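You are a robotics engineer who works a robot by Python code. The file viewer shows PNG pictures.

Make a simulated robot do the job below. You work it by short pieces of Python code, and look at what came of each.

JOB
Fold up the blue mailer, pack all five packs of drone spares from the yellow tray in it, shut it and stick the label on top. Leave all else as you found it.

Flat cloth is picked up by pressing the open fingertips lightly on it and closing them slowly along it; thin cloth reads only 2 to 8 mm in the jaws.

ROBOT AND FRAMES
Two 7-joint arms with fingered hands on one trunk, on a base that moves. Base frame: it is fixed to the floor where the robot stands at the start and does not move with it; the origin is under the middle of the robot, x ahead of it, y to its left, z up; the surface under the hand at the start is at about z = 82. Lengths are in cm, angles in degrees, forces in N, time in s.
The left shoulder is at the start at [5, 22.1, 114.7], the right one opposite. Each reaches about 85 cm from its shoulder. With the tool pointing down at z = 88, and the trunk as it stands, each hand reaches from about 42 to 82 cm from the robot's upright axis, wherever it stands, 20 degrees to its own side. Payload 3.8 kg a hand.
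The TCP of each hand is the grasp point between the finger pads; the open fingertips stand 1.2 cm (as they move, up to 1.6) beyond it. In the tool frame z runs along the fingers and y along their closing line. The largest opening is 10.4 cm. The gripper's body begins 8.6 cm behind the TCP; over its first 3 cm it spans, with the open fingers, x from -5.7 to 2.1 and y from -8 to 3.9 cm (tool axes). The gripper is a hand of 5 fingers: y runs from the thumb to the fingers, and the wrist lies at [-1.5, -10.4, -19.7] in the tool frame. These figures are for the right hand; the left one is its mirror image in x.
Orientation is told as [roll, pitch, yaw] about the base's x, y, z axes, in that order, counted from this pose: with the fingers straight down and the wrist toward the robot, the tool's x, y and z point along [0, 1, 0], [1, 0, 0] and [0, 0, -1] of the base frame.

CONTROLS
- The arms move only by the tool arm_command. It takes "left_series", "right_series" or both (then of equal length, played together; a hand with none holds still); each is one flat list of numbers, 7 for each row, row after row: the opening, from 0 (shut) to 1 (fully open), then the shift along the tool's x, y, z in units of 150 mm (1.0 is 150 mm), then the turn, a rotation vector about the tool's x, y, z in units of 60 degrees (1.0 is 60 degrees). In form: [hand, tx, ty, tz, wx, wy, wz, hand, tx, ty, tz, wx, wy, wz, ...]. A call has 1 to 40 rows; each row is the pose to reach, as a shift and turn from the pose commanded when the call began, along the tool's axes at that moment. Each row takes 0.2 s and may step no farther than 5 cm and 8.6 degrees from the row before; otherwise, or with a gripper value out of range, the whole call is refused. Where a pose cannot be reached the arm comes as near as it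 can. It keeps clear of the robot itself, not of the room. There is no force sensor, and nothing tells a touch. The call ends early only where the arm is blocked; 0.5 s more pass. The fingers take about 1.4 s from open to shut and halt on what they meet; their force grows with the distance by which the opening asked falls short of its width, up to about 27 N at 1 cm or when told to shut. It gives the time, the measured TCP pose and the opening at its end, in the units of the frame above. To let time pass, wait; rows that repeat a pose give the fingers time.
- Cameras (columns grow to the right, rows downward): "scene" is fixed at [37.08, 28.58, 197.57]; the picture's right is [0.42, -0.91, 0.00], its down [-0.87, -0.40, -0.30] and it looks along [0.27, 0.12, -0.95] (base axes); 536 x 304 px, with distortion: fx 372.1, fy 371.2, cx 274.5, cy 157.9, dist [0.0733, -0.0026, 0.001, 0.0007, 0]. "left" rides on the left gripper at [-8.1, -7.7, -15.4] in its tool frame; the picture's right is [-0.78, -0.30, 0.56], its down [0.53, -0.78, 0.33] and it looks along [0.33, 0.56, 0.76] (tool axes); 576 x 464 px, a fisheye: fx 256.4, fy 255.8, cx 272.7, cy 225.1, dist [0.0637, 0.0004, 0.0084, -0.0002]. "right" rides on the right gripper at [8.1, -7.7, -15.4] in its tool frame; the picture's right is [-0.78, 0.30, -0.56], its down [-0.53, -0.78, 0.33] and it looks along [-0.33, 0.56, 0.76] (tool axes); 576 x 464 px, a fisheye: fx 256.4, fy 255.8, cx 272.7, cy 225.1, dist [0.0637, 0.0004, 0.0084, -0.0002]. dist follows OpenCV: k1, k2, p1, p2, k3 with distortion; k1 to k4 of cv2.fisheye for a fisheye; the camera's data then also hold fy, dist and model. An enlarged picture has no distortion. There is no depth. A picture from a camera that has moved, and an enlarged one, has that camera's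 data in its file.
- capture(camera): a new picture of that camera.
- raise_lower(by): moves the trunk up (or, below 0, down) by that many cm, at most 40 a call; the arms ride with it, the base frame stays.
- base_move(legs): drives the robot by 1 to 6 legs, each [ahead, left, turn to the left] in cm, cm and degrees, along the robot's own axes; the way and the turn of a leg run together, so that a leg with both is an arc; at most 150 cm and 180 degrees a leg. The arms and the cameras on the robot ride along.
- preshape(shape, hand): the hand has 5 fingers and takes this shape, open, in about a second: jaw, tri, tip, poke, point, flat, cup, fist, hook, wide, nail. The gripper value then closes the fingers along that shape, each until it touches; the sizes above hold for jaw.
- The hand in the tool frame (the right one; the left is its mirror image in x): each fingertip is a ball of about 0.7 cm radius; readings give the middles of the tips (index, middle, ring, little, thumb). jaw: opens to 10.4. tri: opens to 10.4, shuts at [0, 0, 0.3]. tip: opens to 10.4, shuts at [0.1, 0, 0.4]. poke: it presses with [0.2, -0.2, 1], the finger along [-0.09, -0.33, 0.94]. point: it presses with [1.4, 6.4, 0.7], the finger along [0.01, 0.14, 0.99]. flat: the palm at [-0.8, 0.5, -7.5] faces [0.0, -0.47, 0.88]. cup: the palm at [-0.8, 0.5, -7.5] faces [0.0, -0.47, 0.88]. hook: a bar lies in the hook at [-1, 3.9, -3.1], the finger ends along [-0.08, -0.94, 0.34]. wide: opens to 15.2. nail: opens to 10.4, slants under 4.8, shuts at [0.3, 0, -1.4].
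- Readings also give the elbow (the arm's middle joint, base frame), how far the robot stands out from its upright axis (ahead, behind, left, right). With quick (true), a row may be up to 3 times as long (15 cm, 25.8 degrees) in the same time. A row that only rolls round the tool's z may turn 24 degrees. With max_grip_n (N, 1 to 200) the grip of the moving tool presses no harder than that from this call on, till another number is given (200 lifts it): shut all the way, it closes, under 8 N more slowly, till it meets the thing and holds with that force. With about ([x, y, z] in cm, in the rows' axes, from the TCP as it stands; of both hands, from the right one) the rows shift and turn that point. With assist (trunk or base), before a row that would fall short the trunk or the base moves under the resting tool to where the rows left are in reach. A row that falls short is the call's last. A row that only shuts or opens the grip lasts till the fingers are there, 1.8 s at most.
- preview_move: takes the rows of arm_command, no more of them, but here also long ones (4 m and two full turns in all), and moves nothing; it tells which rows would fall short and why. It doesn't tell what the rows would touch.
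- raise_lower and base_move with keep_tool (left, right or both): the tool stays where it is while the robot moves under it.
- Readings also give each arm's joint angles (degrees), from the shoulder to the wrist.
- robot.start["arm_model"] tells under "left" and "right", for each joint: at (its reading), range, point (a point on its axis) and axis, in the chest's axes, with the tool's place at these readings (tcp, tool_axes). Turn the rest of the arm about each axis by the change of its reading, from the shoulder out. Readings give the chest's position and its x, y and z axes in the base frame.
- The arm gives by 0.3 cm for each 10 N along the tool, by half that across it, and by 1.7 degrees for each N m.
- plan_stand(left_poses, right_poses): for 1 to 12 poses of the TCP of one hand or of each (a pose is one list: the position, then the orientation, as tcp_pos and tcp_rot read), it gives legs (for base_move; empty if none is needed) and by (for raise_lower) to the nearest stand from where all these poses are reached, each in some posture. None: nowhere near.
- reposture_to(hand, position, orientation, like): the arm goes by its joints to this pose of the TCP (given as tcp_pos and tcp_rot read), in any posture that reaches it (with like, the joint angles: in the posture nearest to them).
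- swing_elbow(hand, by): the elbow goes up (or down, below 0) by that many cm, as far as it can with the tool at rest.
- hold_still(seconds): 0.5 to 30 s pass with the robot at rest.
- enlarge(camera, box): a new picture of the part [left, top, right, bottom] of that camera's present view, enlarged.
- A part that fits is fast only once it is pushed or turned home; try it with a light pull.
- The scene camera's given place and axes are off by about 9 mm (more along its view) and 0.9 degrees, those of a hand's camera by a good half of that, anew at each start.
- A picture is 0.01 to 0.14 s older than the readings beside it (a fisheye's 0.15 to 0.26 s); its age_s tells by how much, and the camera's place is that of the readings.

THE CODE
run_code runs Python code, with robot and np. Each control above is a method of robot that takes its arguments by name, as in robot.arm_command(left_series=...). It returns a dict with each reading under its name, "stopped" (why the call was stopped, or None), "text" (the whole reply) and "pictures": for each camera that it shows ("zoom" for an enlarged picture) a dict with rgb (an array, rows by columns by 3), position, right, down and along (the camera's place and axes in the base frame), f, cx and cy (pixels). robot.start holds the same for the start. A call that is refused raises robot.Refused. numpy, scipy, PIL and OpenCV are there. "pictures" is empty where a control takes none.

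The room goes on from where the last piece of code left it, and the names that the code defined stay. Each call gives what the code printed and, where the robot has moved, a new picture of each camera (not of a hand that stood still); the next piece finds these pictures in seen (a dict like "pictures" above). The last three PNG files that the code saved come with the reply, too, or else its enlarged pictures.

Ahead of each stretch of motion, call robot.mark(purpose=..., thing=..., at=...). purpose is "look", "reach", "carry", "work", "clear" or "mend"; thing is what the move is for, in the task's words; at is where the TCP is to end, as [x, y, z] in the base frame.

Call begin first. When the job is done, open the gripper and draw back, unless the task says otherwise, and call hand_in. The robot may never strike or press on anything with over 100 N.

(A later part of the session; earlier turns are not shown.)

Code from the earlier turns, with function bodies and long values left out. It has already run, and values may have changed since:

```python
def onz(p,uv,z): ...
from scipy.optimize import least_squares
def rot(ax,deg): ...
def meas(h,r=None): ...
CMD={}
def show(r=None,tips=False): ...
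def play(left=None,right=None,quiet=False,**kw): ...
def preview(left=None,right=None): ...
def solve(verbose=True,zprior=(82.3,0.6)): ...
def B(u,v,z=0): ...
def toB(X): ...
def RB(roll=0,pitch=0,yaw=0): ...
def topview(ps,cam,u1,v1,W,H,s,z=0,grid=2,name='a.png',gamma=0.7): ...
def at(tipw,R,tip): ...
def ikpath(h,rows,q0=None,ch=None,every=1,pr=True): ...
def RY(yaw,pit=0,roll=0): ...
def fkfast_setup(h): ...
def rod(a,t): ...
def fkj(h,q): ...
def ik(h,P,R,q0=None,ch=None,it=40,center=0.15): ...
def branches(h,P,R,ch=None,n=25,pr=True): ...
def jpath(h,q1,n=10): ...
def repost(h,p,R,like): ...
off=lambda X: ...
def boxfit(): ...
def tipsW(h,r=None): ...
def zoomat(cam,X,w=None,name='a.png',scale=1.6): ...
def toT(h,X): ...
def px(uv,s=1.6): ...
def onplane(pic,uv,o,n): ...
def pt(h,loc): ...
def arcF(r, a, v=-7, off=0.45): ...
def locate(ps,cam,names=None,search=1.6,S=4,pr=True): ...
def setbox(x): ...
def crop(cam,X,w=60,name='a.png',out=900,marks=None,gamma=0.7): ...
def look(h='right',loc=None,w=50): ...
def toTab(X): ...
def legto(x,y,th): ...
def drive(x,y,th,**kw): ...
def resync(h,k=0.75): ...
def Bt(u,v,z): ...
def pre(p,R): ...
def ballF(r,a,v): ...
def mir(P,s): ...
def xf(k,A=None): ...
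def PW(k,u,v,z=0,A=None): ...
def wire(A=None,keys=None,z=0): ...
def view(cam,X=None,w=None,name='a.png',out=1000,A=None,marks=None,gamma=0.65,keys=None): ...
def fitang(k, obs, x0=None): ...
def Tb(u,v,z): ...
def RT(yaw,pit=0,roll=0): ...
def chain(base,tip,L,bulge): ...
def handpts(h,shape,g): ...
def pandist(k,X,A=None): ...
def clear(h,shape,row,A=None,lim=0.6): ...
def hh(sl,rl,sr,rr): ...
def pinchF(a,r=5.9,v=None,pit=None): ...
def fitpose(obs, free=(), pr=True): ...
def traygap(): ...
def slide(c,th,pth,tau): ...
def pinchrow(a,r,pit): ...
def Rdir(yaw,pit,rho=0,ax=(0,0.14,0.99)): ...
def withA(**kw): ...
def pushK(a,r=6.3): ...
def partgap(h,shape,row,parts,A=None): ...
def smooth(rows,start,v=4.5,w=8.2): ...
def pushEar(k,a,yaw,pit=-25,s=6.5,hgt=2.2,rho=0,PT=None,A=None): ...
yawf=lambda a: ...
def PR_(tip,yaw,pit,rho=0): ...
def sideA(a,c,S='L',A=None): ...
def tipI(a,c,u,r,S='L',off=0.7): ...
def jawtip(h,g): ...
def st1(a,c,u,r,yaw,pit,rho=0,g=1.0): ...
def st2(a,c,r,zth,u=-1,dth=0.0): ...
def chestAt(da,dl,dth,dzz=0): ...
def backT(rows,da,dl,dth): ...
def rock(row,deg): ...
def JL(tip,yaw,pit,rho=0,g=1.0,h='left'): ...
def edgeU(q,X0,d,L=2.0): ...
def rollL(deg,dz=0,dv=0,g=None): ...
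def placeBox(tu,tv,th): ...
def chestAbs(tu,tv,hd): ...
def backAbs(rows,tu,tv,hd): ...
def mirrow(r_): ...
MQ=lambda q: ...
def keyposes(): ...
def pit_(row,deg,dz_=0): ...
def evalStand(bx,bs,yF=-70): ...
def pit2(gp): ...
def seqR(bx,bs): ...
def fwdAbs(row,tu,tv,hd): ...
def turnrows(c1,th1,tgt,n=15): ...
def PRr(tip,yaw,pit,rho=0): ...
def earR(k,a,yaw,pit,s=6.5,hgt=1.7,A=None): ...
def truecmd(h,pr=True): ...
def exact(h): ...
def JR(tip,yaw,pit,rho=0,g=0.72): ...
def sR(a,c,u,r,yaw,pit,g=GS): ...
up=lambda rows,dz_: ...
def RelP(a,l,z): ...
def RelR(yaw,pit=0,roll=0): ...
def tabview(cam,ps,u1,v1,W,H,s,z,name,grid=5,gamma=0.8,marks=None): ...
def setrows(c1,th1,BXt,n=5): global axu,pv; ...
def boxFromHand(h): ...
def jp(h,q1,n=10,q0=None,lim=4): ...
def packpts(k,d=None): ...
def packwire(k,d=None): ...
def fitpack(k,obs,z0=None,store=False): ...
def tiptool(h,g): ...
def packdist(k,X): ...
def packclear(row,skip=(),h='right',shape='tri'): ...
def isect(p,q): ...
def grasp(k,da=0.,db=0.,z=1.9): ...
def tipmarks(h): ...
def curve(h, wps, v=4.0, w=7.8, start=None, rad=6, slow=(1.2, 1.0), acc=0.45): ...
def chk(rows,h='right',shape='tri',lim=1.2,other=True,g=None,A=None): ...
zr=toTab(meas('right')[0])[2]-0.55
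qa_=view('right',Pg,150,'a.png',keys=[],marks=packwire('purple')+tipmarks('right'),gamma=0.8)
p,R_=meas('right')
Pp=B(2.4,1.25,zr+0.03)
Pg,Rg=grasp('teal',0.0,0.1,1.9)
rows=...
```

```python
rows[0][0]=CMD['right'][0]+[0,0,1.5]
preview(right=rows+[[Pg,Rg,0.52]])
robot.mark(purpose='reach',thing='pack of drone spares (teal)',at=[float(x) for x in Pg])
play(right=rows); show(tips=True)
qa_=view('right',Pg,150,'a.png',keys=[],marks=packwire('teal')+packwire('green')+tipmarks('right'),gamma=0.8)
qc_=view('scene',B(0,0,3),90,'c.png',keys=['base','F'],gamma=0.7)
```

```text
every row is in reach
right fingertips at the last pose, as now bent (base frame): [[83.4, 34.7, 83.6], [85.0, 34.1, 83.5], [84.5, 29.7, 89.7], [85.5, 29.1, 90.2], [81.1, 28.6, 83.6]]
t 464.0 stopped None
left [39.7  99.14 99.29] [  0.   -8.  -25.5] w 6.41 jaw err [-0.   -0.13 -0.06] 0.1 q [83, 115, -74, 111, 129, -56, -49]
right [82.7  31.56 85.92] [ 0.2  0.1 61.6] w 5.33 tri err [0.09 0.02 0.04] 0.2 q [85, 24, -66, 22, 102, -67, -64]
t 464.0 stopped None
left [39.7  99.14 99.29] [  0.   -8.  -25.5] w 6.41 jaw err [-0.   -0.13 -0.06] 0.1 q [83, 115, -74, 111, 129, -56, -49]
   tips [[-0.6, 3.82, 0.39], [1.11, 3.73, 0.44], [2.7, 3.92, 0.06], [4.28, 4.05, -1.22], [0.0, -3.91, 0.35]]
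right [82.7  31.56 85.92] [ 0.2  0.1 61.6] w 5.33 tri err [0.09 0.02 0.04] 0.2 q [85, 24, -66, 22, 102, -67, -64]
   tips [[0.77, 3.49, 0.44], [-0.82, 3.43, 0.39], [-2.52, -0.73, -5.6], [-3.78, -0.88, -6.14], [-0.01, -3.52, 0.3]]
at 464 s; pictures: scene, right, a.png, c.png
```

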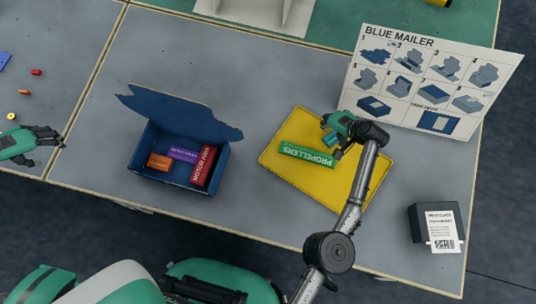

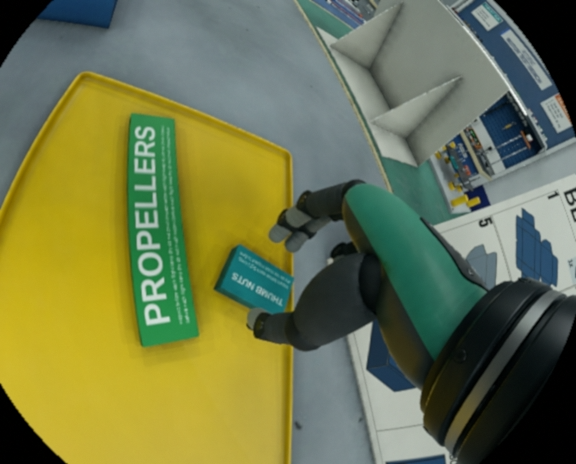

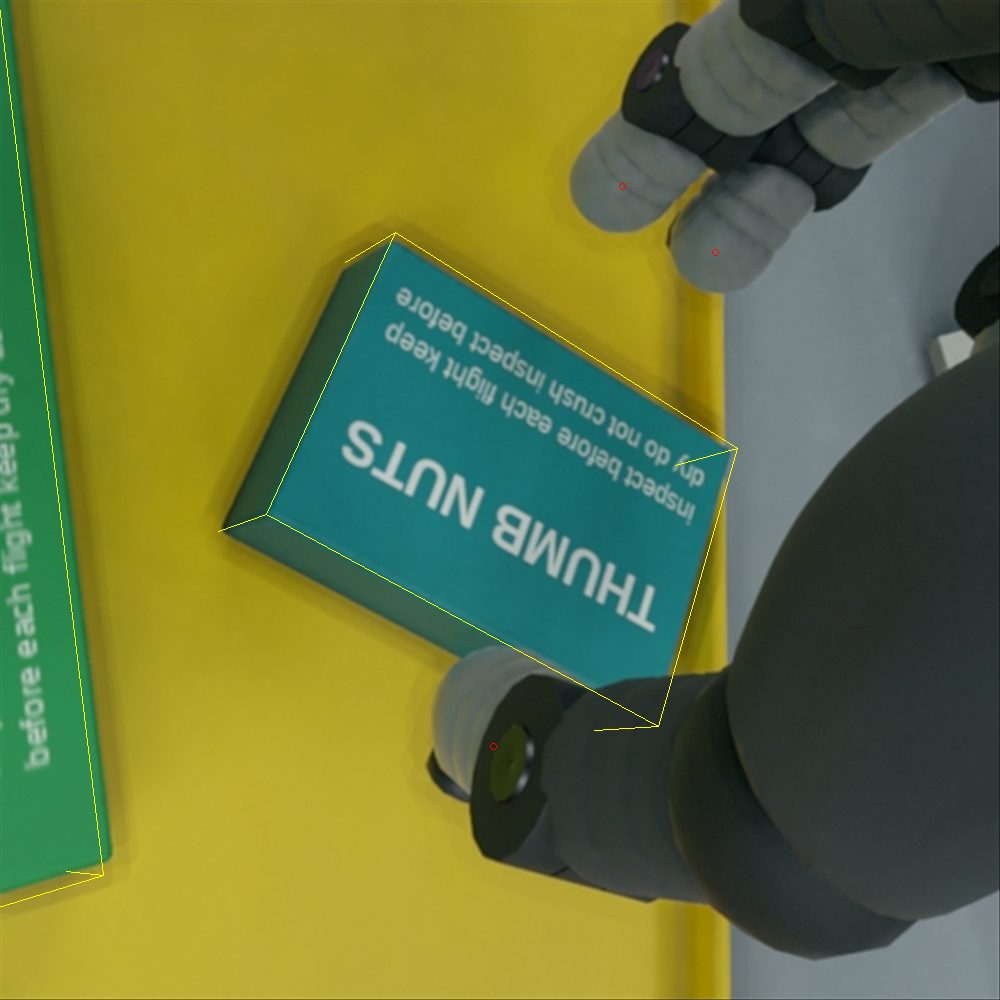

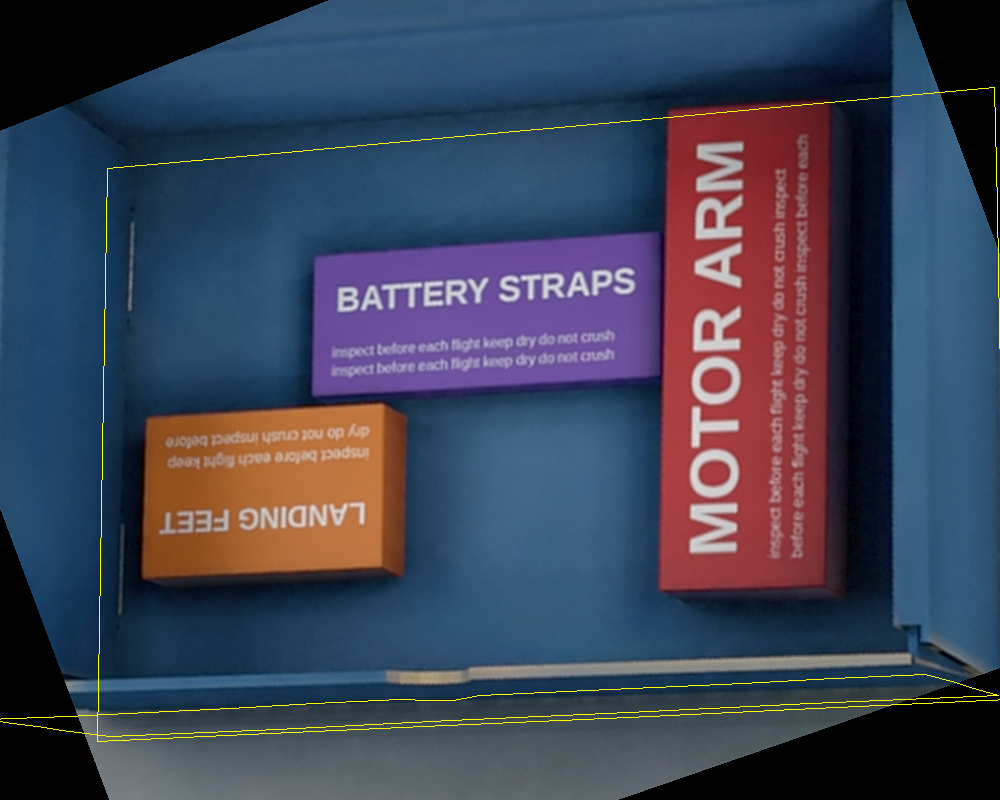

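```python
old=np.r_[onz(qc_,[(394,706),(477,701),(920,681)],82.35+7.75),onz(qc_,[(132,254),(130,340),(127,557),(124,645)],82.3)]
new=np.r_[onz(qc_,[(387,678),(469,672),(912,659)],82.35+7.75),onz(qc_,[(133,222),(130,310),(122,524),(120,614)],82.3)]
o,n=toB(old),toB(new)
s=least_squares(lambda x:((o@rot('z',x[2]).T+[x[0],x[1],0])-n)[:,:2].ravel(),[0,0,0]); print(s.x,s.fun.round(2)); setbox(s.x)
print('orange',toB(onz(qc_,[(147,418),(385,403),(383,568),(142,578)],82.35+1.65)).round(1).tolist())
print('red',toB(onz(qc_,[(668,110),(830,101),(825,585),(660,590)],82.35+2.0)).round(1).tolist())
print('purple',toB(onz(qc_,[(315,256),(660,232),(659,376),(312,395)],82.35+1.05)).round(1).tolist())
Pg,Rg=grasp('teal',-0.1,0.15,1.85)
robot.mark(purpose='reach',thing='pack of drone spares (teal)',at=[float(x) for x in Pg])
play(right=[[Pg+[0,0,1.0],Rg,0.52],[Pg+[0,0,0.3],Rg,0.52],[Pg,Rg,0.52],[Pg,Rg,0.0]],max_grip_n=9); show(tips=True)
zr=toTab(meas('right')[0])[2]-0.55; print('tcp over pack bottom',zr)
qa_=view('right',Pg,150,'a.png',keys=[],marks=packwire('teal')+tipmarks('right'),gamma=0.8)
qb_=view('left',B(0,0,4),150,'b.png',keys=['F','K','SL','IR','PR','lid'],gamma=0.6)
```

```text
[ 0.73  0.08 -0.83] [ 0.03  0.01 -0.03 -0.01  0.    0.01 -0.03  0.01  0.04  0.01 -0.04 -0.05  0.03  0.02]
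orange [[-0.4, 10.6, 1.7], [-0.3, 3.7, 1.7], [-4.8, 3.6, 1.7], [-4.8, 10.7, 1.7]]
red [[7.1, -4.4, 2.0], [7.0, -8.8, 2.0], [-5.9, -8.7, 2.0], [-5.8, -4.2, 2.0]]
purple [[4.0, 6.0, 1.1], [4.0, -3.9, 1.1], [0.1, -3.9, 1.1], [0.1, 6.0, 1.1]]
t 466.5 stopped None
left [39.69 99.13 99.3 ] [  0.   -8.  -25.5] w 6.41 jaw err [-0.01 -0.14 -0.05] 0.1 q [83, 115, -74, 111, 129, -56, -49]
right [82.57 31.58 83.84] [ 0.2  0.  61.5] w 3.45 tri err [ 0.05  0.11 -0.09] 0.3 q [84, 22, -65, 18, 102, -66, -68]
t 466.5 stopped None
left [39.69 99.13 99.3 ] [  0.   -8.  -25.5] w 6.41 jaw err [-0.01 -0.14 -0.05] 0.1 q [83, 115, -74, 111, 129, -56, -49]
   tips [[-0.6, 3.82, 0.39], [1.11, 3.73, 0.44], [2.7, 3.92, 0.06], [4.28, 4.05, -1.22], [0.0, -3.91, 0.35]]
right [82.57 31.58 83.84] [ 0.2  0.  61.5] w 3.45 tri err [ 0.05  0.11 -0.09] 0.3 q [84, 22, -65, 18, 102, -66, -68]
   tips [[0.92, 2.27, 0.38], [-0.92, 2.34, 0.37], [-2.35, -0.82, -6.11], [-3.66, -0.82, -6.73], [0.04, -2.74, 0.28]]
tcp over pack bottom 1.2116222433028814
at 467 s; pictures: scene, right, a.png, b.png
```

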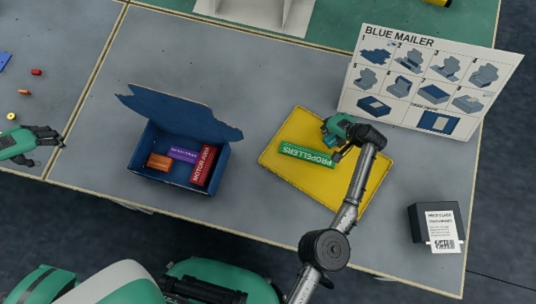

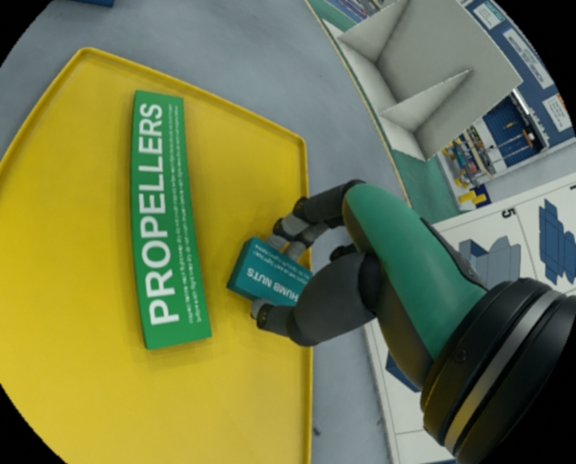

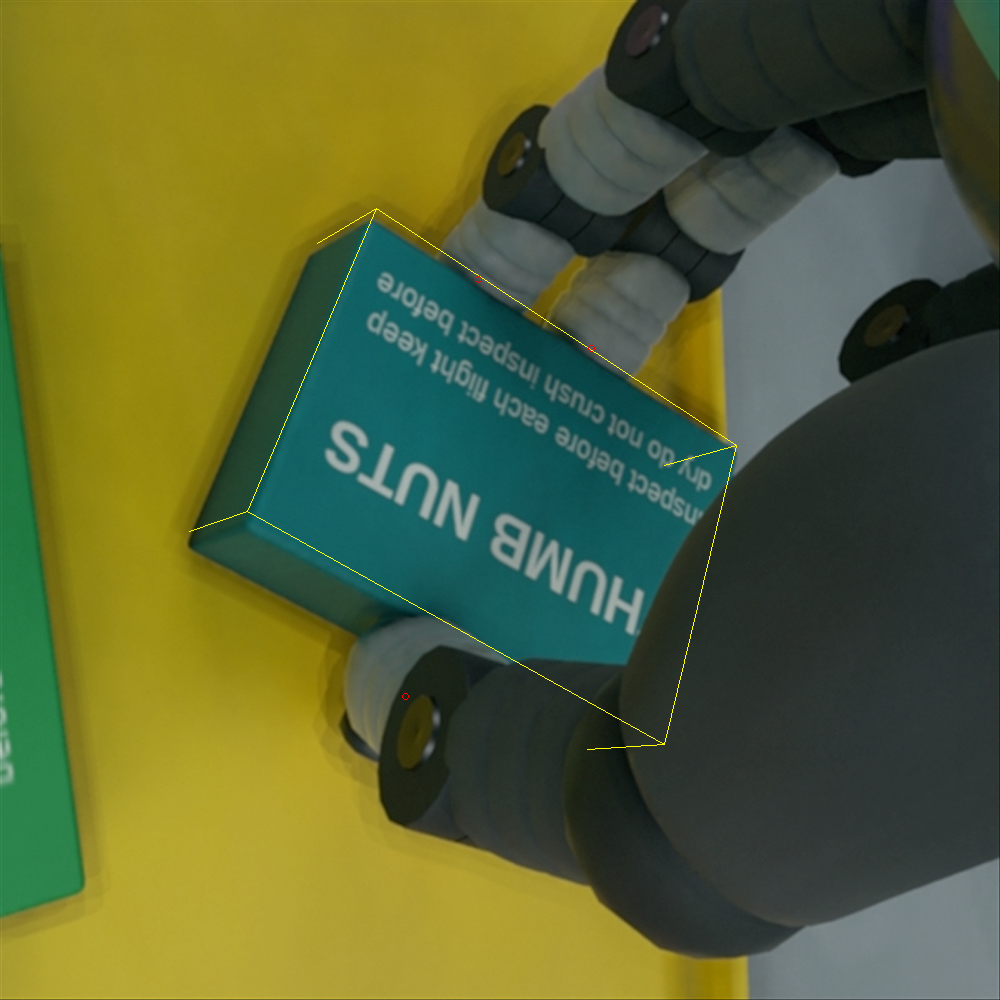

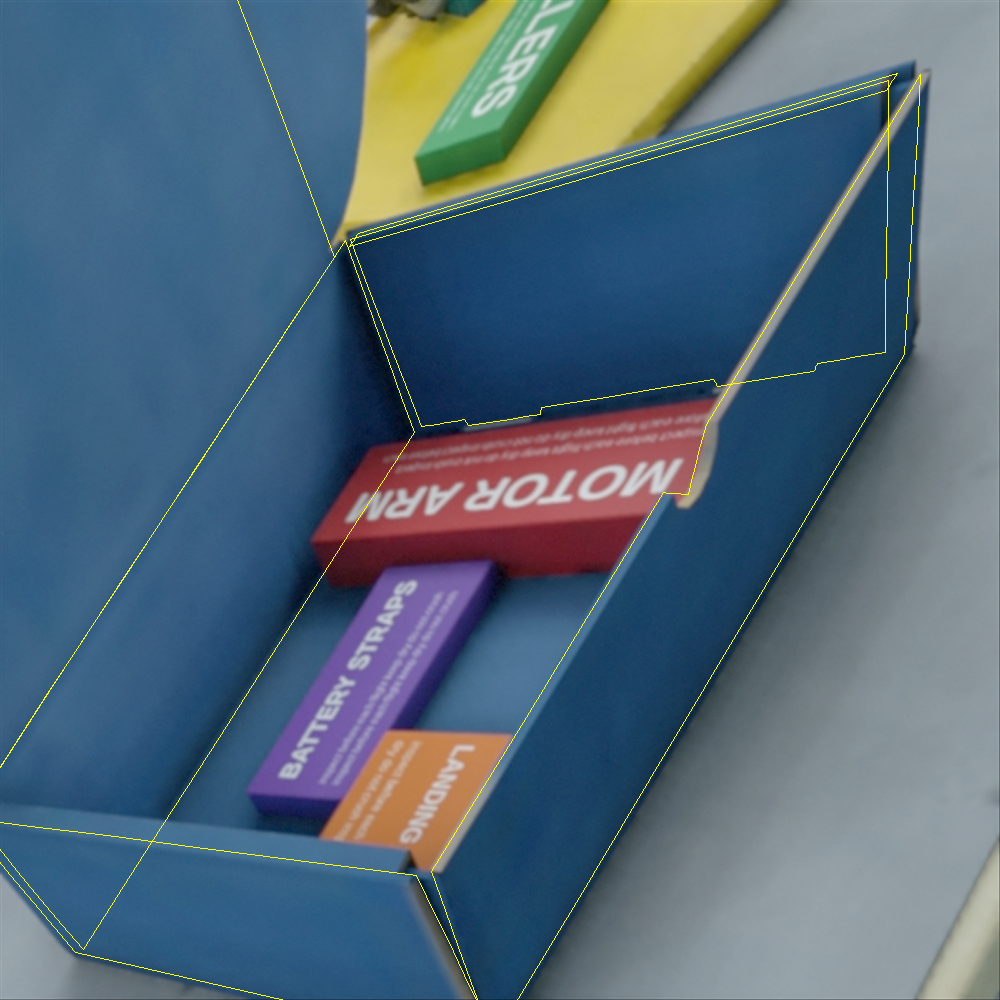

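```python
Pp=B(1.4,2.3,zr+1.07)
rows=curve('right',[(Pg+[0,0,8],None),(Tb(28,-51,11),RT(40)),(B(-1.5,-23,12),RY(12)),(B(0.3,2.3,12),RY(0)),(Pp+[0,0,1.2],None)],rad=5,slow=(1.0,0.9))
chk(rows,lim=2,g=0.36)
robot.mark(purpose='carry',thing='pack of drone spares (teal)',at=[float(x) for x in Pp])
play(right=rows); show(tips=True)
q=view('left',B(1,1,3),110,'b.png',keys=[],gamma=0.6)
```

```text
0 [ 21.  -42.9   2.9] 0.00  
1 [ 21.  -42.9   4.7] 0.00  
2 [ 20.4 -42.7   7.6] 0.00  
3 [ 17.9 -41.3   9.9] 0.00  
4 [ 14.5 -39.5  10.6] 0.00  
5 [ 11.5 -37.3  11. ] 0.00  
6 [  8.7 -34.6  11.2] 0.00  
7 [  6.2 -31.7  11.4] 0.00  
8 [  3.7 -28.9  11.6] 0.00  
9 [  1.2 -26.   11.8] 0.00  
10 [ -0.6 -22.6  11.9] 0.00  
11 [ -1.2 -18.9  12. ] 0.00  
12 [ -0.9 -15.   12. ] 0.00  
13 [ -0.7 -11.1  12. ] 0.00  
14 [-0.4 -7.4 12. ] 0.00  
15 [-0.1 -3.5 12. ] 0.00  
16 [ 0.2  0.2 11.4] 0.00  
17 [0.7 2.2 8.5] 0.00 lid:mid1 2.0 
18 [1.1 2.3 6. ] 0.00 K:mid2 2.0 lid:idx1 1.8 lid:idx2 1.8 lid:mid1 1.6 lid:mid2 1.6 
19 [1.3 2.3 4.4] 0.00 K:idx1 1.6 K:idx2 1.6 K:mid1 1.3 K:mid2 1.4 K:mid3 1.9 lid:idx1 1.5 lid:idx2 1.6 lid:mid1 1.3 lid:mid2 1.4 
20 [1.4 2.3 3.5] 0.00 K:idx1 1.4 K:idx2 1.4 K:idx3 1.9 K:mid1 1.2 K:mid2 1.2 K:mid3 1.8 lid:idx1 1.4 lid:idx2 1.5 lid:mid1 1.2 lid:mid2 1.3 
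right max err 0.00 end q [85, -8, -91, 73, 41, -83, 86] elbow [ 44.16  37.87 107.83]
t 471.1 stopped None
left [39.69 99.15 99.29] [  0.   -8.  -25.5] w 6.41 jaw err [-0.01 -0.12 -0.06] 0.1 q [83, 115, -74, 111, 129, -56, -49]
right [56.72 73.51 85.83] [-0.1  0.2  8. ] w 3.33 tri err [-0.11 -0.05  0.  ] 0.2 q [86, -8, -92, 73, 42, -83, 86]
t 471.1 stopped None
left [39.69 99.15 99.29] [  0.   -8.  -25.5] w 6.41 jaw err [-0.01 -0.12 -0.06] 0.1 q [83, 115, -74, 111, 129, -56, -49]
   tips [[-0.6, 3.82, 0.39], [1.11, 3.73, 0.44], [2.7, 3.92, 0.06], [4.28, 4.05, -1.22], [0.0, -3.91, 0.35]]
right [56.72 73.51 85.83] [-0.1  0.2  8. ] w 3.33 tri err [-0.11 -0.05  0.  ] 0.2 q [86, -8, -92, 73, 42, -83, 86]
   tips [[0.83, 2.18, 0.32], [-0.83, 2.31, 0.37], [-2.5, -0.39, -6.54], [-3.66, -0.5, -7.08], [0.04, -2.74, 0.28]]
at 471 s; pictures: scene, right, b.png
```

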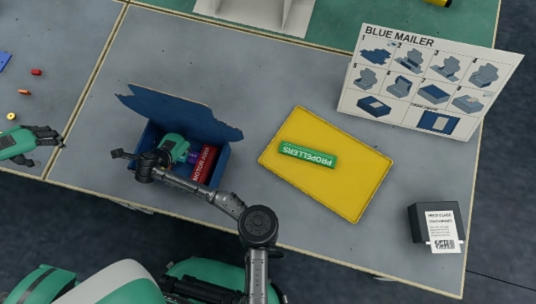

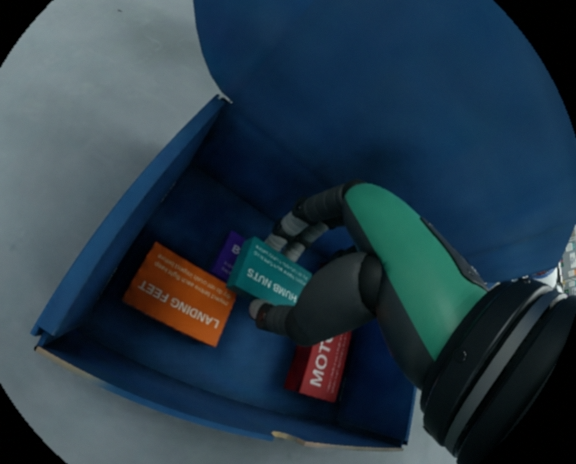

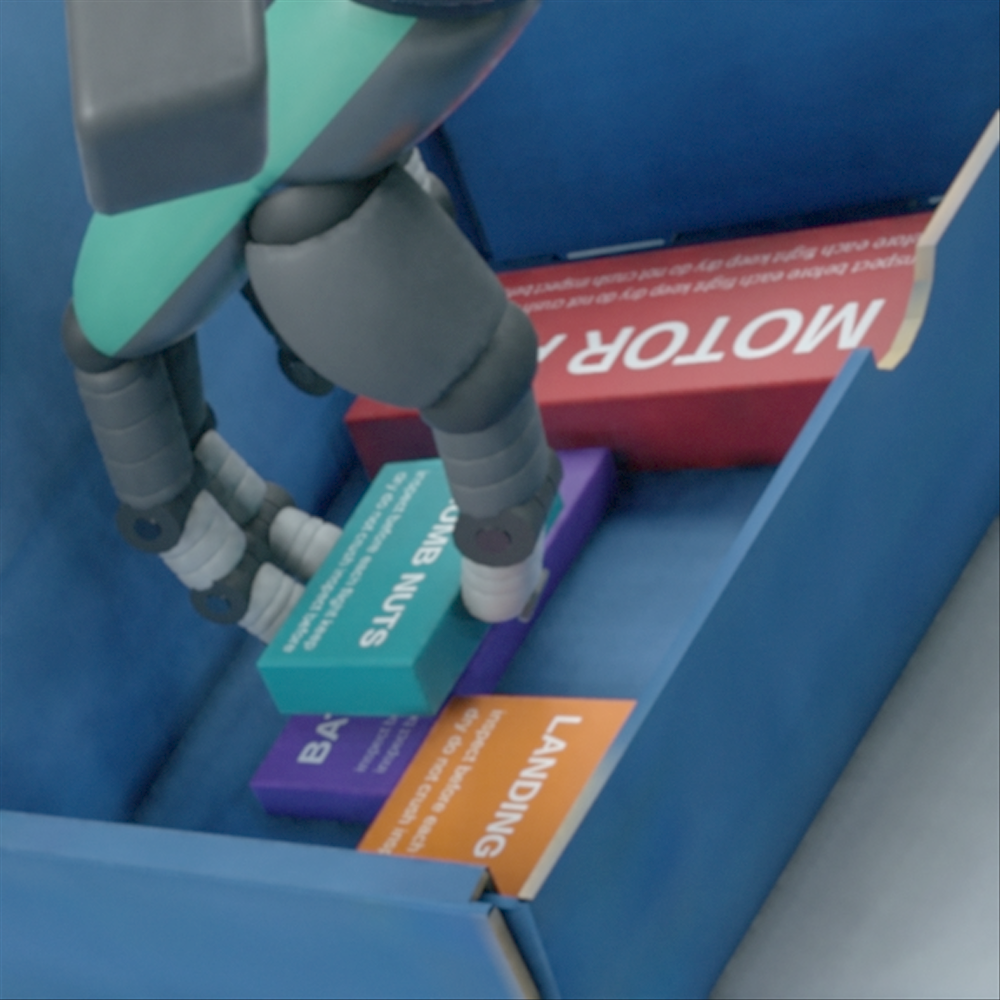

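```python
Pp=B(2.15,2.45,zr+1.07+0.1); Rp=RY(0,-4)
robot.mark(purpose='carry',thing='pack of drone spares (teal)',at=[float(x) for x in Pp])
play(right=[[Pp+[0,0,0.75]+(B(-0.3,0,0)-B(0,0,0)),RY(0,-2.5),0],[Pp+[0,0,0.3],Rp,0],[Pp,Rp,0],[Pp,Rp,0.44]]); show(tips=True)
q=view('left',B(1,1,3),110,'b.png',keys=['F','K'],gamma=0.6)
Pg,Rg=grasp('green',-0.05,-0.9,1.75)
rows=curve('right',[(Pp+[0,0,2.5],Rp,0.44),(B(1.0,2.4,12),RY(0),0.47),(B(-1.5,-23,12.5),RY(0),0.52),(Pg+[0,0,9],Rg,0.52),(Pg+[0,0,1.7],Rg,0.52)],rad=5)
chk(rows,lim=2.5)
```

```text
t 473.2 stopped None
left [39.68 99.14 99.3 ] [  0.   -8.  -25.5] w 6.41 jaw err [-0.02 -0.13 -0.05] 0.1 q [83, 115, -74, 111, 129, -56, -49]
right [57.48 73.81 84.63] [ 0.1 -4.1  8. ] w 4.69 tri err [-0.07  0.   -0.1 ] 0.1 q [84, -8, -92, 73, 35, -82, 88]
t 473.2 stopped None
left [39.68 99.14 99.3 ] [  0.   -8.  -25.5] w 6.41 jaw err [-0.02 -0.13 -0.05] 0.1 q [83, 115, -74, 111, 129, -56, -49]
   tips [[-0.6, 3.82, 0.39], [1.11, 3.73, 0.44], [2.7, 3.92, 0.06], [4.28, 4.05, -1.22], [0.0, -3.91, 0.35]]
right [57.48 73.81 84.63] [ 0.1 -4.1  8. ] w 4.69 tri err [-0.07  0.   -0.1 ] 0.1 q [84, -8, -92, 73, 35, -82, 88]
   tips [[0.89, 3.04, 0.39], [-0.87, 2.95, 0.39], [-2.49, -0.69, -5.58], [-3.61, -0.91, -6.46], [-0.1, -3.13, 0.29]]
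0 [2.1 2.4 4. ] 0.44 K:idx1 0.8 K:idx2 0.8 K:idx3 0.9 K:idxT 2.2 K:mid1 0.5 K:mid2 0.6 K:mid3 0.8 K:midT 2.2 lid:idx1 0.7 lid:idx2 0.8 lid:idx3 1.8 lid:mid1 0.5 lid:mid2 0.5 lid:mid3 1.8 
1 [1.9 2.4 6.3] 0.45 K:idx1 2.3 K:idx2 1.2 K:idx3 1.2 K:idxT 2.5 K:mid1 2.1 K:mid2 1.0 K:mid3 1.0 K:midT 2.5 lid:idx1 0.9 lid:idx2 1.0 lid:idx3 1.2 lid:mid1 0.7 lid:mid2 0.7 lid:mid3 1.0 
2 [1.4 2.3 9.7] 0.46 lid:idx1 1.4 lid:idx2 1.4 lid:idx3 1.7 lid:mid1 1.2 lid:mid2 1.2 lid:mid3 1.6 
3 [ 0.7 -0.5 12. ] 0.48 lid:idx1 1.9 lid:idx2 2.0 lid:idx3 2.3 lid:mid1 1.7 lid:mid2 1.8 lid:mid3 2.1 
4 [ 0.3 -4.3 12.1] 0.48 lid:idx1 2.3 lid:idx2 2.4 lid:mid1 2.1 lid:mid2 2.2 
5 [-0.  -8.2 12.2] 0.49 lid:mid1 2.5 
6 [ -0.4 -12.2  12.3] 0.50  
7 [ -0.8 -16.   12.4] 0.51  
8 [ -1.  -19.9  12.4] 0.51  
9 [ -0.1 -23.6  12.3] 0.52  
10 [  2.3 -26.7  12. ] 0.52  
11 [  5.  -29.4  11.6] 0.52  
12 [  7.8 -32.1  11.2] 0.52  
13 [ 10.6 -34.9  10.8] 0.52  
14 [ 12.9 -37.1   8.9] 0.52  
15 [ 13.5 -37.7   6.1] 0.52  
16 [ 13.5 -37.7   4.3] 0.52  
17 [ 13.5 -37.7   3.2] 0.52  
right max err 0.00 end q [74, 49, -71, 91, 47, -63, 48] elbow [ 40.66   9.78 106.04]
at 473 s; pictures: scene, right, b.png
```

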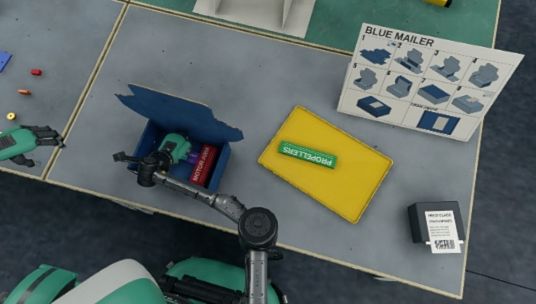

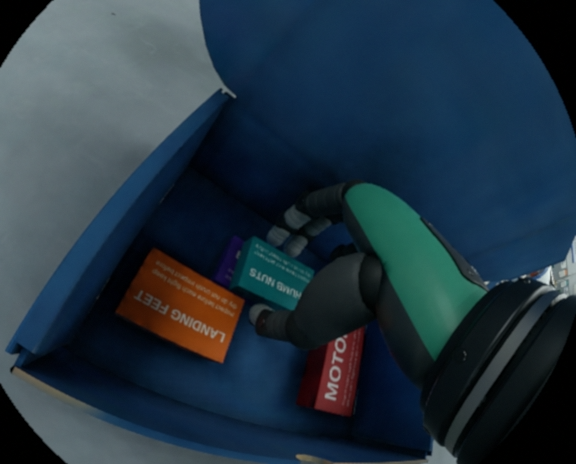

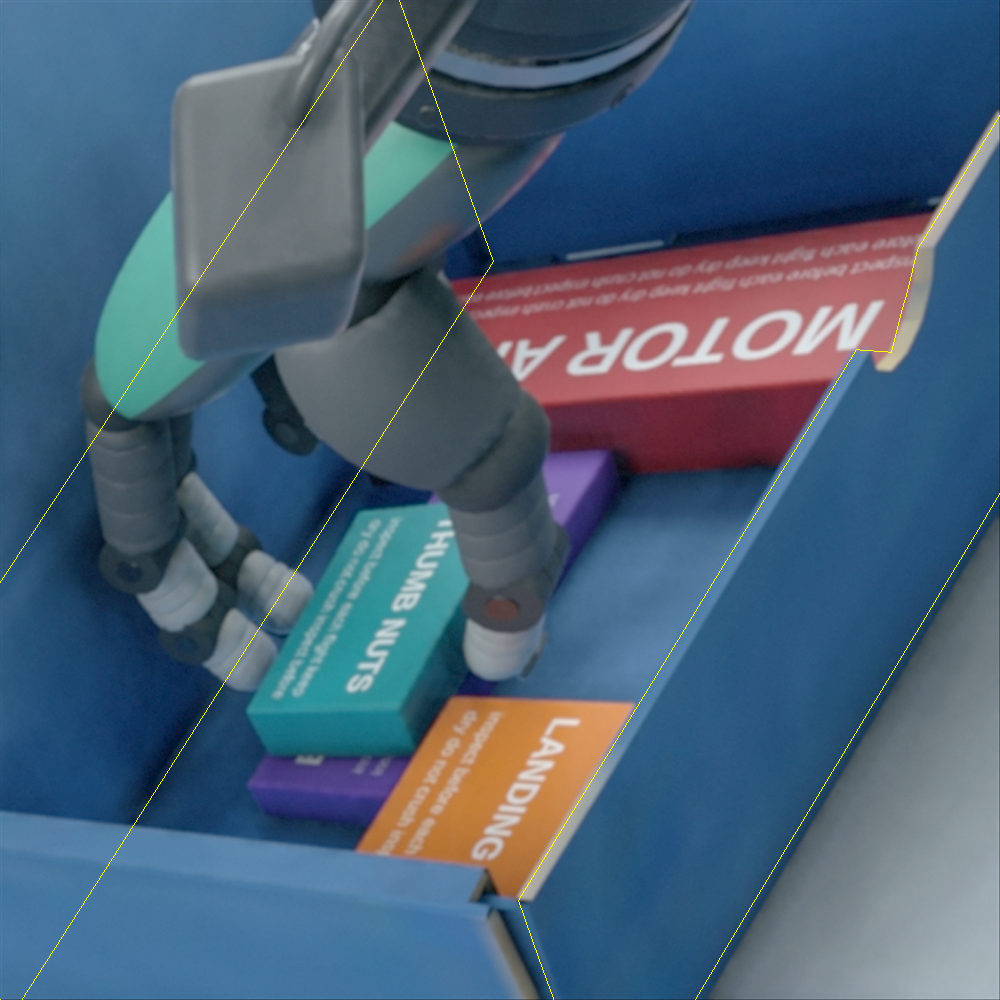

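```python
robot.mark(purpose='reach',thing='pack of drone spares (green)',at=[float(x) for x in Pg])
play(right=rows); show(tips=True)
qa_=view('right',Pg+RT(0)[:,0]*3,220,'a.png',keys=[],marks=packwire('green')+tipmarks('right'),gamma=0.8)
qc_=view('scene',B(0,0,3),90,'c.png',keys=['base','F'],gamma=0.7)
```

```text
t 477.2 stopped None
left [39.7  99.13 99.3 ] [  0.   -8.  -25.5] w 6.41 jaw err [-0.   -0.14 -0.05] 0.1 q [83, 115, -75, 111, 129, -56, -49]
right [74.19 35.59 85.43] [0.2 0.1 7.7] w 5.33 tri err [-0.19 -0.01 -0.1 ] 0.3 q [83, 50, -85, 92, 52, -58, 52]
t 477.2 stopped None
left [39.7  99.13 99.3 ] [  0.   -8.  -25.5] w 6.41 jaw err [-0.   -0.14 -0.05] 0.1 q [83, 115, -75, 111, 129, -56, -49]
   tips [[-0.6, 3.82, 0.39], [1.11, 3.73, 0.44], [2.7, 3.92, 0.06], [4.28, 4.05, -1.22], [0.0, -3.91, 0.35]]
right [74.19 35.59 85.43] [0.2 0.1 7.7] w 5.33 tri err [-0.19 -0.01 -0.1 ] 0.3 q [83, 50, -85, 92, 52, -58, 52]
   tips [[0.89, 3.46, 0.4], [-0.89, 3.4, 0.46], [-2.49, -0.69, -5.58], [-3.6, -0.89, -6.18], [0.08, -3.44, 0.31]]
at 477 s; pictures: scene, right, a.png, c.png
```

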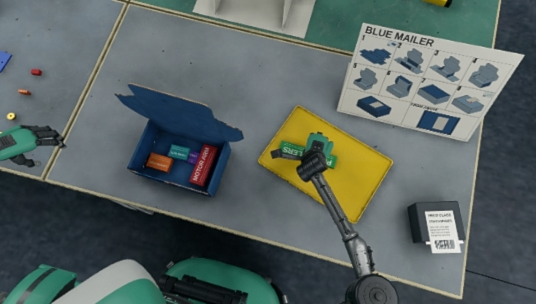

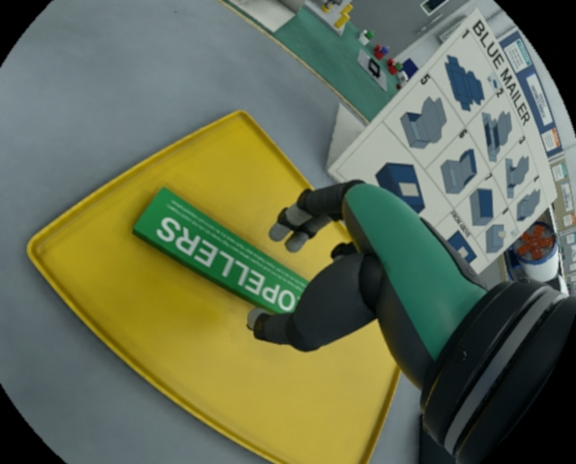

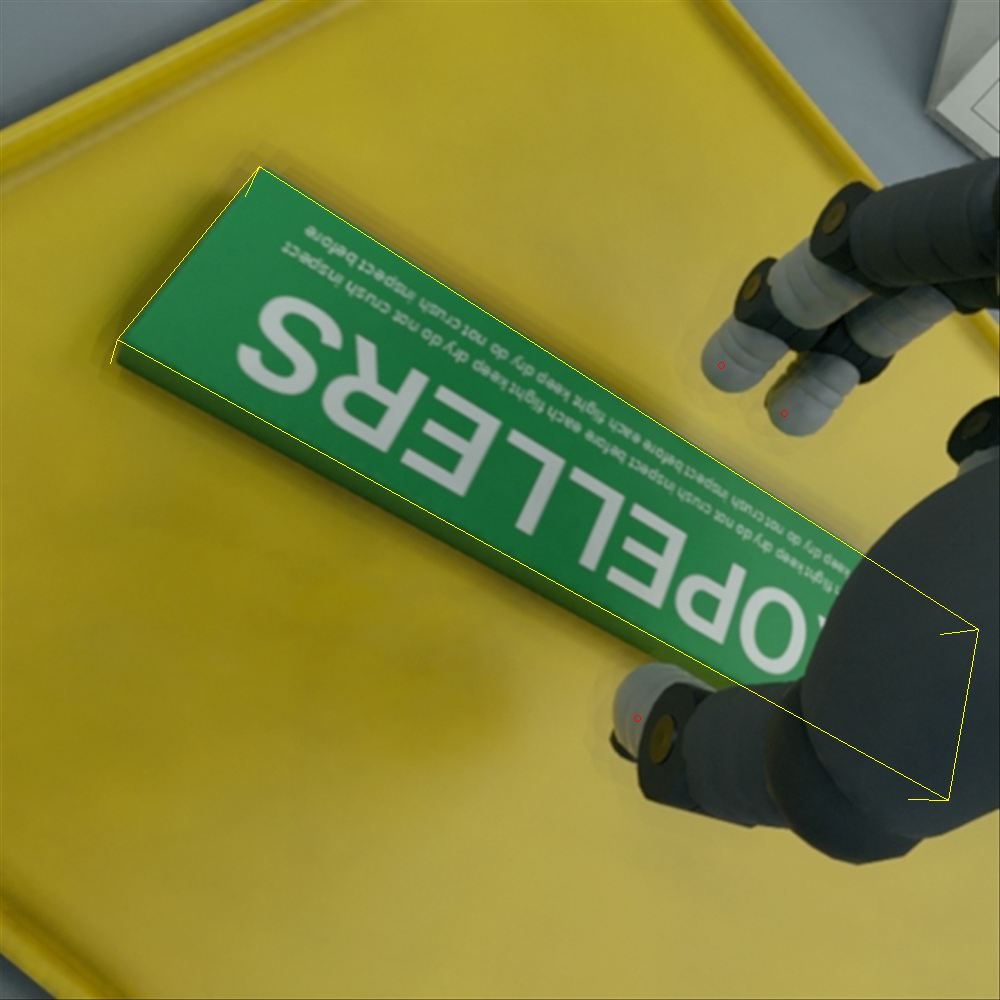

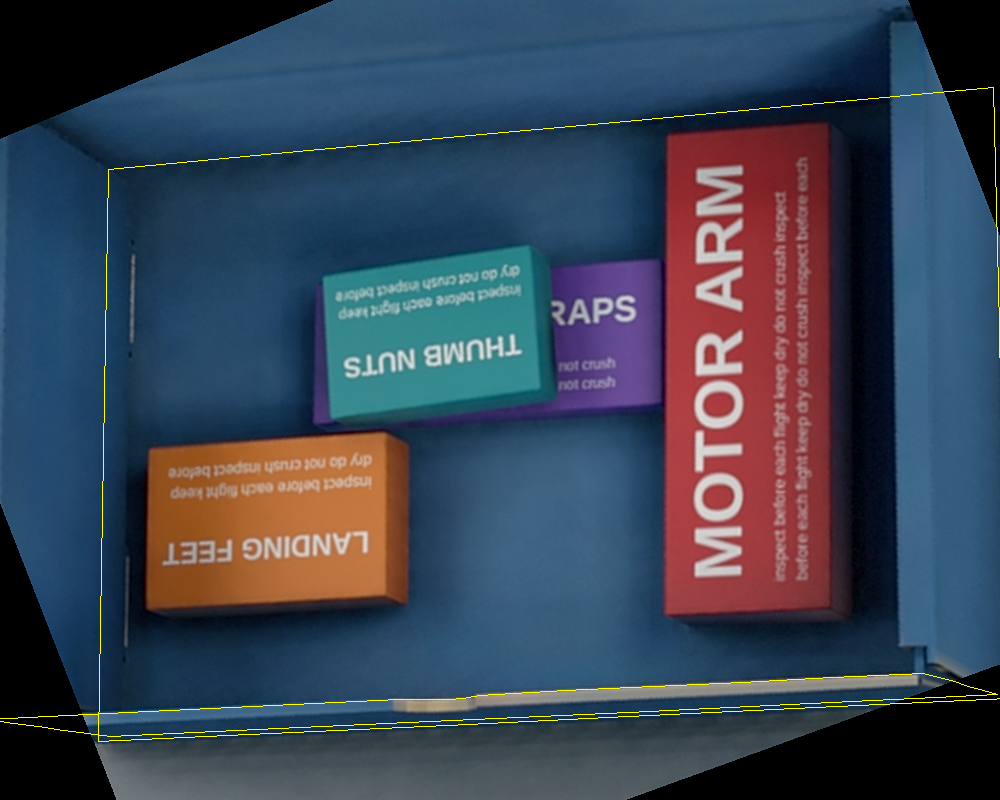

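```python
print('teal',toB(onz(qc_,[(324,275),(529,245),(537,390),(331,417)],82.35+2.5)).round(1).tolist())
Pg,Rg=grasp('green',0.15,-0.9,1.78)
robot.mark(purpose='reach',thing='pack of drone spares (green)',at=[float(x) for x in Pg])
play(right=[[Pg+[0,0,0.85],Rg,0.52],[Pg+[0,0,0.25],Rg,0.52],[Pg,Rg,0.52],[Pg,Rg,0.0]],max_grip_n=10); show(tips=True)
zr=toTab(meas('right')[0])[2]-0.55; print('tcp over pack bottom',zr)
qa_=view('right',Pg+RT(0)[:,0]*3,220,'a.png',keys=[],marks=packwire('green')+tipmarks('right'),gamma=0.8)
Pp=B(-2.5,-2.1,zr+2.0)
rows=curve('right',[(Pg+[0,0,8],None),(B(0,-27,12),RY(0)),(B(-2,-1.2,12.5),RY(0)),(Pp+[0,0,1.2],None)],rad=5,slow=(0.9,0.9))
chk(rows,lim=2,g=0.36)
```

```text
teal [[3.9, 5.2, 2.5], [4.3, -0.6, 2.5], [0.3, -0.9, 2.5], [-0.0, 5.0, 2.5]]
t 479.4 stopped None
left [39.68 99.13 99.3 ] [  0.   -8.  -25.5] w 6.41 jaw err [-0.02 -0.14 -0.05] 0.1 q [83, 115, -75, 111, 129, -56, -49]
right [74.57 35.69 83.95] [0.2 0.1 7.7] w 3.61 tri err [-0.01  0.06  0.09] 0.3 q [83, 50, -87, 90, 51, -56, 53]
t 479.4 stopped None
left [39.68 99.13 99.3 ] [  0.   -8.  -25.5] w 6.41 jaw err [-0.02 -0.14 -0.05] 0.1 q [83, 115, -75, 111, 129, -56, -49]
   tips [[-0.6, 3.82, 0.39], [1.11, 3.73, 0.44], [2.7, 3.92, 0.06], [4.28, 4.05, -1.22], [0.0, -3.91, 0.35]]
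right [74.57 35.69 83.95] [0.2 0.1 7.7] w 3.61 tri err [-0.01  0.06  0.09] 0.3 q [83, 50, -87, 90, 51, -56, 53]
   tips [[0.83, 2.49, 0.48], [-0.89, 2.5, 0.46], [-2.52, -0.75, -5.74], [-3.62, -0.78, -6.4], [-0.03, -2.55, 0.3]]
tcp over pack bottom 1.3216222433028808
0 [ 13.7 -37.7   2.7] 0.00  
1 [ 13.7 -37.7   4.6] 0.00  
2 [ 13.3 -37.4   7.3] 0.00  
3 [ 11.  -35.6   9.9] 0.00  
4 [  7.9 -33.2  10.6] 0.00  
5 [  4.8 -30.8  11.1] 0.00  
6 [  1.9 -28.1  11.7] 0.00  
7 [  0.1 -24.6  12. ] 0.00  
8 [ -0.5 -20.6  12.1] 0.00  
9 [ -0.8 -16.7  12.2] 0.00  
10 [ -1.1 -12.7  12.3] 0.00  
11 [-1.4 -8.7 12.4] 0.00  
12 [-1.7 -4.7 12.3] 0.00  
13 [-2.1 -1.9 10. ] 0.00  
14 [-2.3 -1.8  7.3] 0.00 F:th2 1.9 F:th3 2.0 
15 [-2.4 -2.   5.6] 0.00 F:th2 1.3 F:th3 1.4 
16 [-2.5 -2.1  4.5] 0.00 F:th1 1.7 F:th2 1.2 F:th3 1.3 
right max err 0.00 end q [91, 2, -96, 92, 46, -86, 95] elbow [ 46.19  33.14 110.44]
at 479 s; pictures: scene, right, a.png
```

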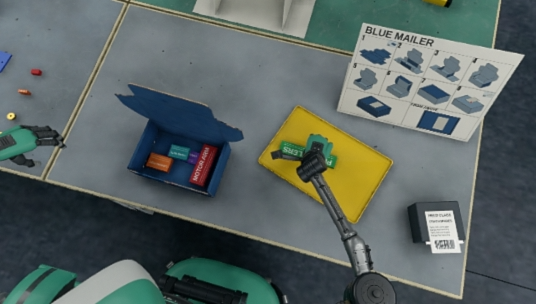

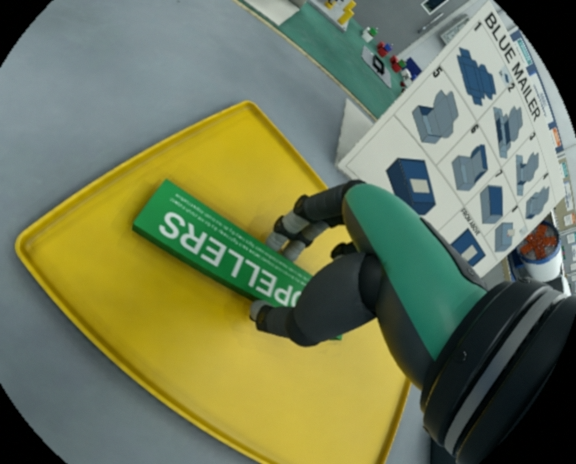

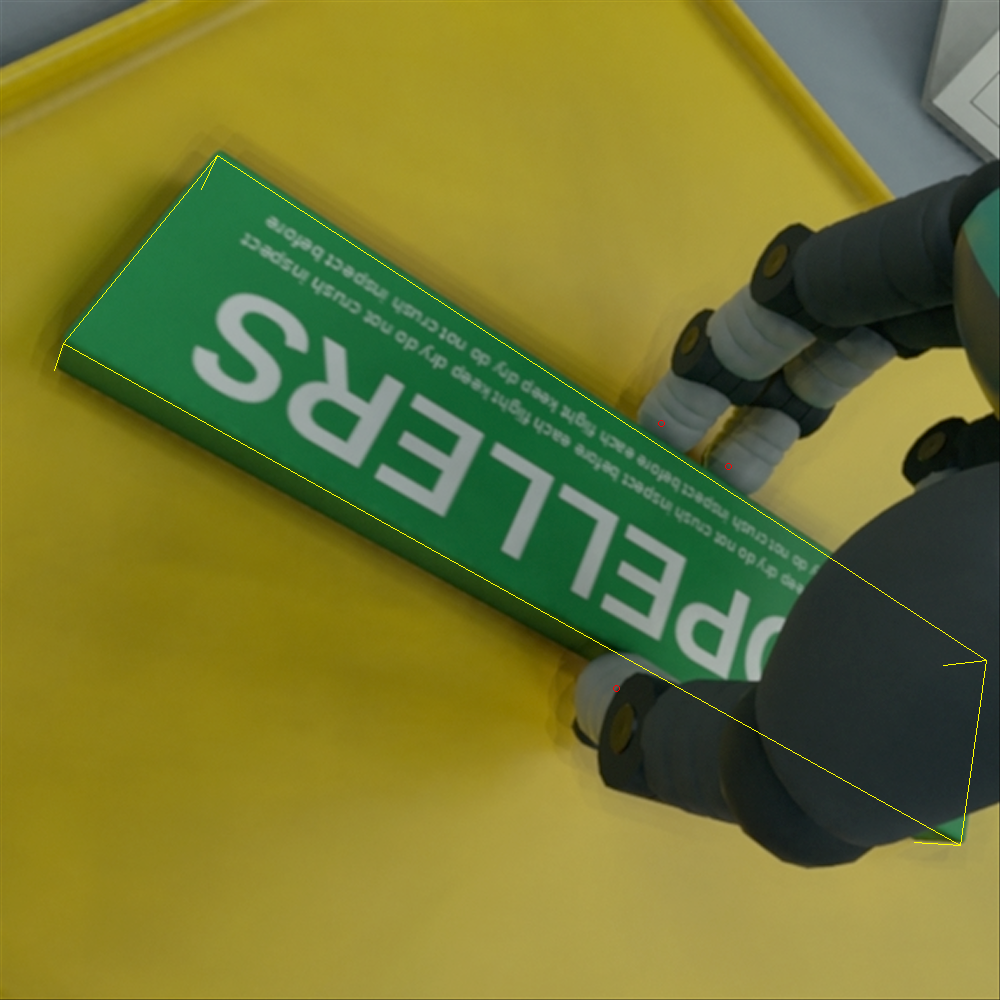

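```python
Pp=B(-2.7,-2.4,zr+1.95)
rows=curve('right',[(Pg+[0,0,8.5],None),(B(-0.5,-28,13.2),RY(0)),(B(-2,-0.8,13.2),RY(0)),(Pp+[0,0,1.2],None)],rad=5,slow=(0.9,0.9))
robot.mark(purpose='carry',thing='pack of drone spares (green)',at=[float(x) for x in Pp])
play(right=rows); show(tips=True)
q=view('left',B(-1,0,3),130,'b.png',keys=[],gamma=0.6)
```

```text
t 483.4 stopped None
left [39.67 99.14 99.26] [  0.   -8.  -25.5] w 6.41 jaw err [-0.03 -0.13 -0.09] 0.1 q [83, 115, -75, 111, 129, -56, -49]
right [53.3  68.43 86.65] [0.1 0.1 8. ] w 3.51 tri err [-0.12  0.1  -0.17] 0.1 q [88, 3, -94, 93, 43, -88, 94]
t 483.4 stopped None
left [39.67 99.14 99.26] [  0.   -8.  -25.5] w 6.41 jaw err [-0.03 -0.13 -0.09] 0.1 q [83, 115, -75, 111, 129, -56, -49]
   tips [[-0.6, 3.82, 0.39], [1.11, 3.73, 0.44], [2.7, 3.92, 0.06], [4.28, 4.05, -1.22], [0.0, -3.91, 0.35]]
right [53.3  68.43 86.65] [0.1 0.1 8. ] w 3.51 tri err [-0.12  0.1  -0.17] 0.1 q [88, 3, -94, 93, 43, -88, 94]
   tips [[0.9, 2.49, 0.3], [-0.82, 2.37, 0.44], [-2.49, -0.5, -6.53], [-3.73, -0.61, -7.14], [-0.03, -2.55, 0.3]]
at 483 s; pictures: scene, right, b.png
```

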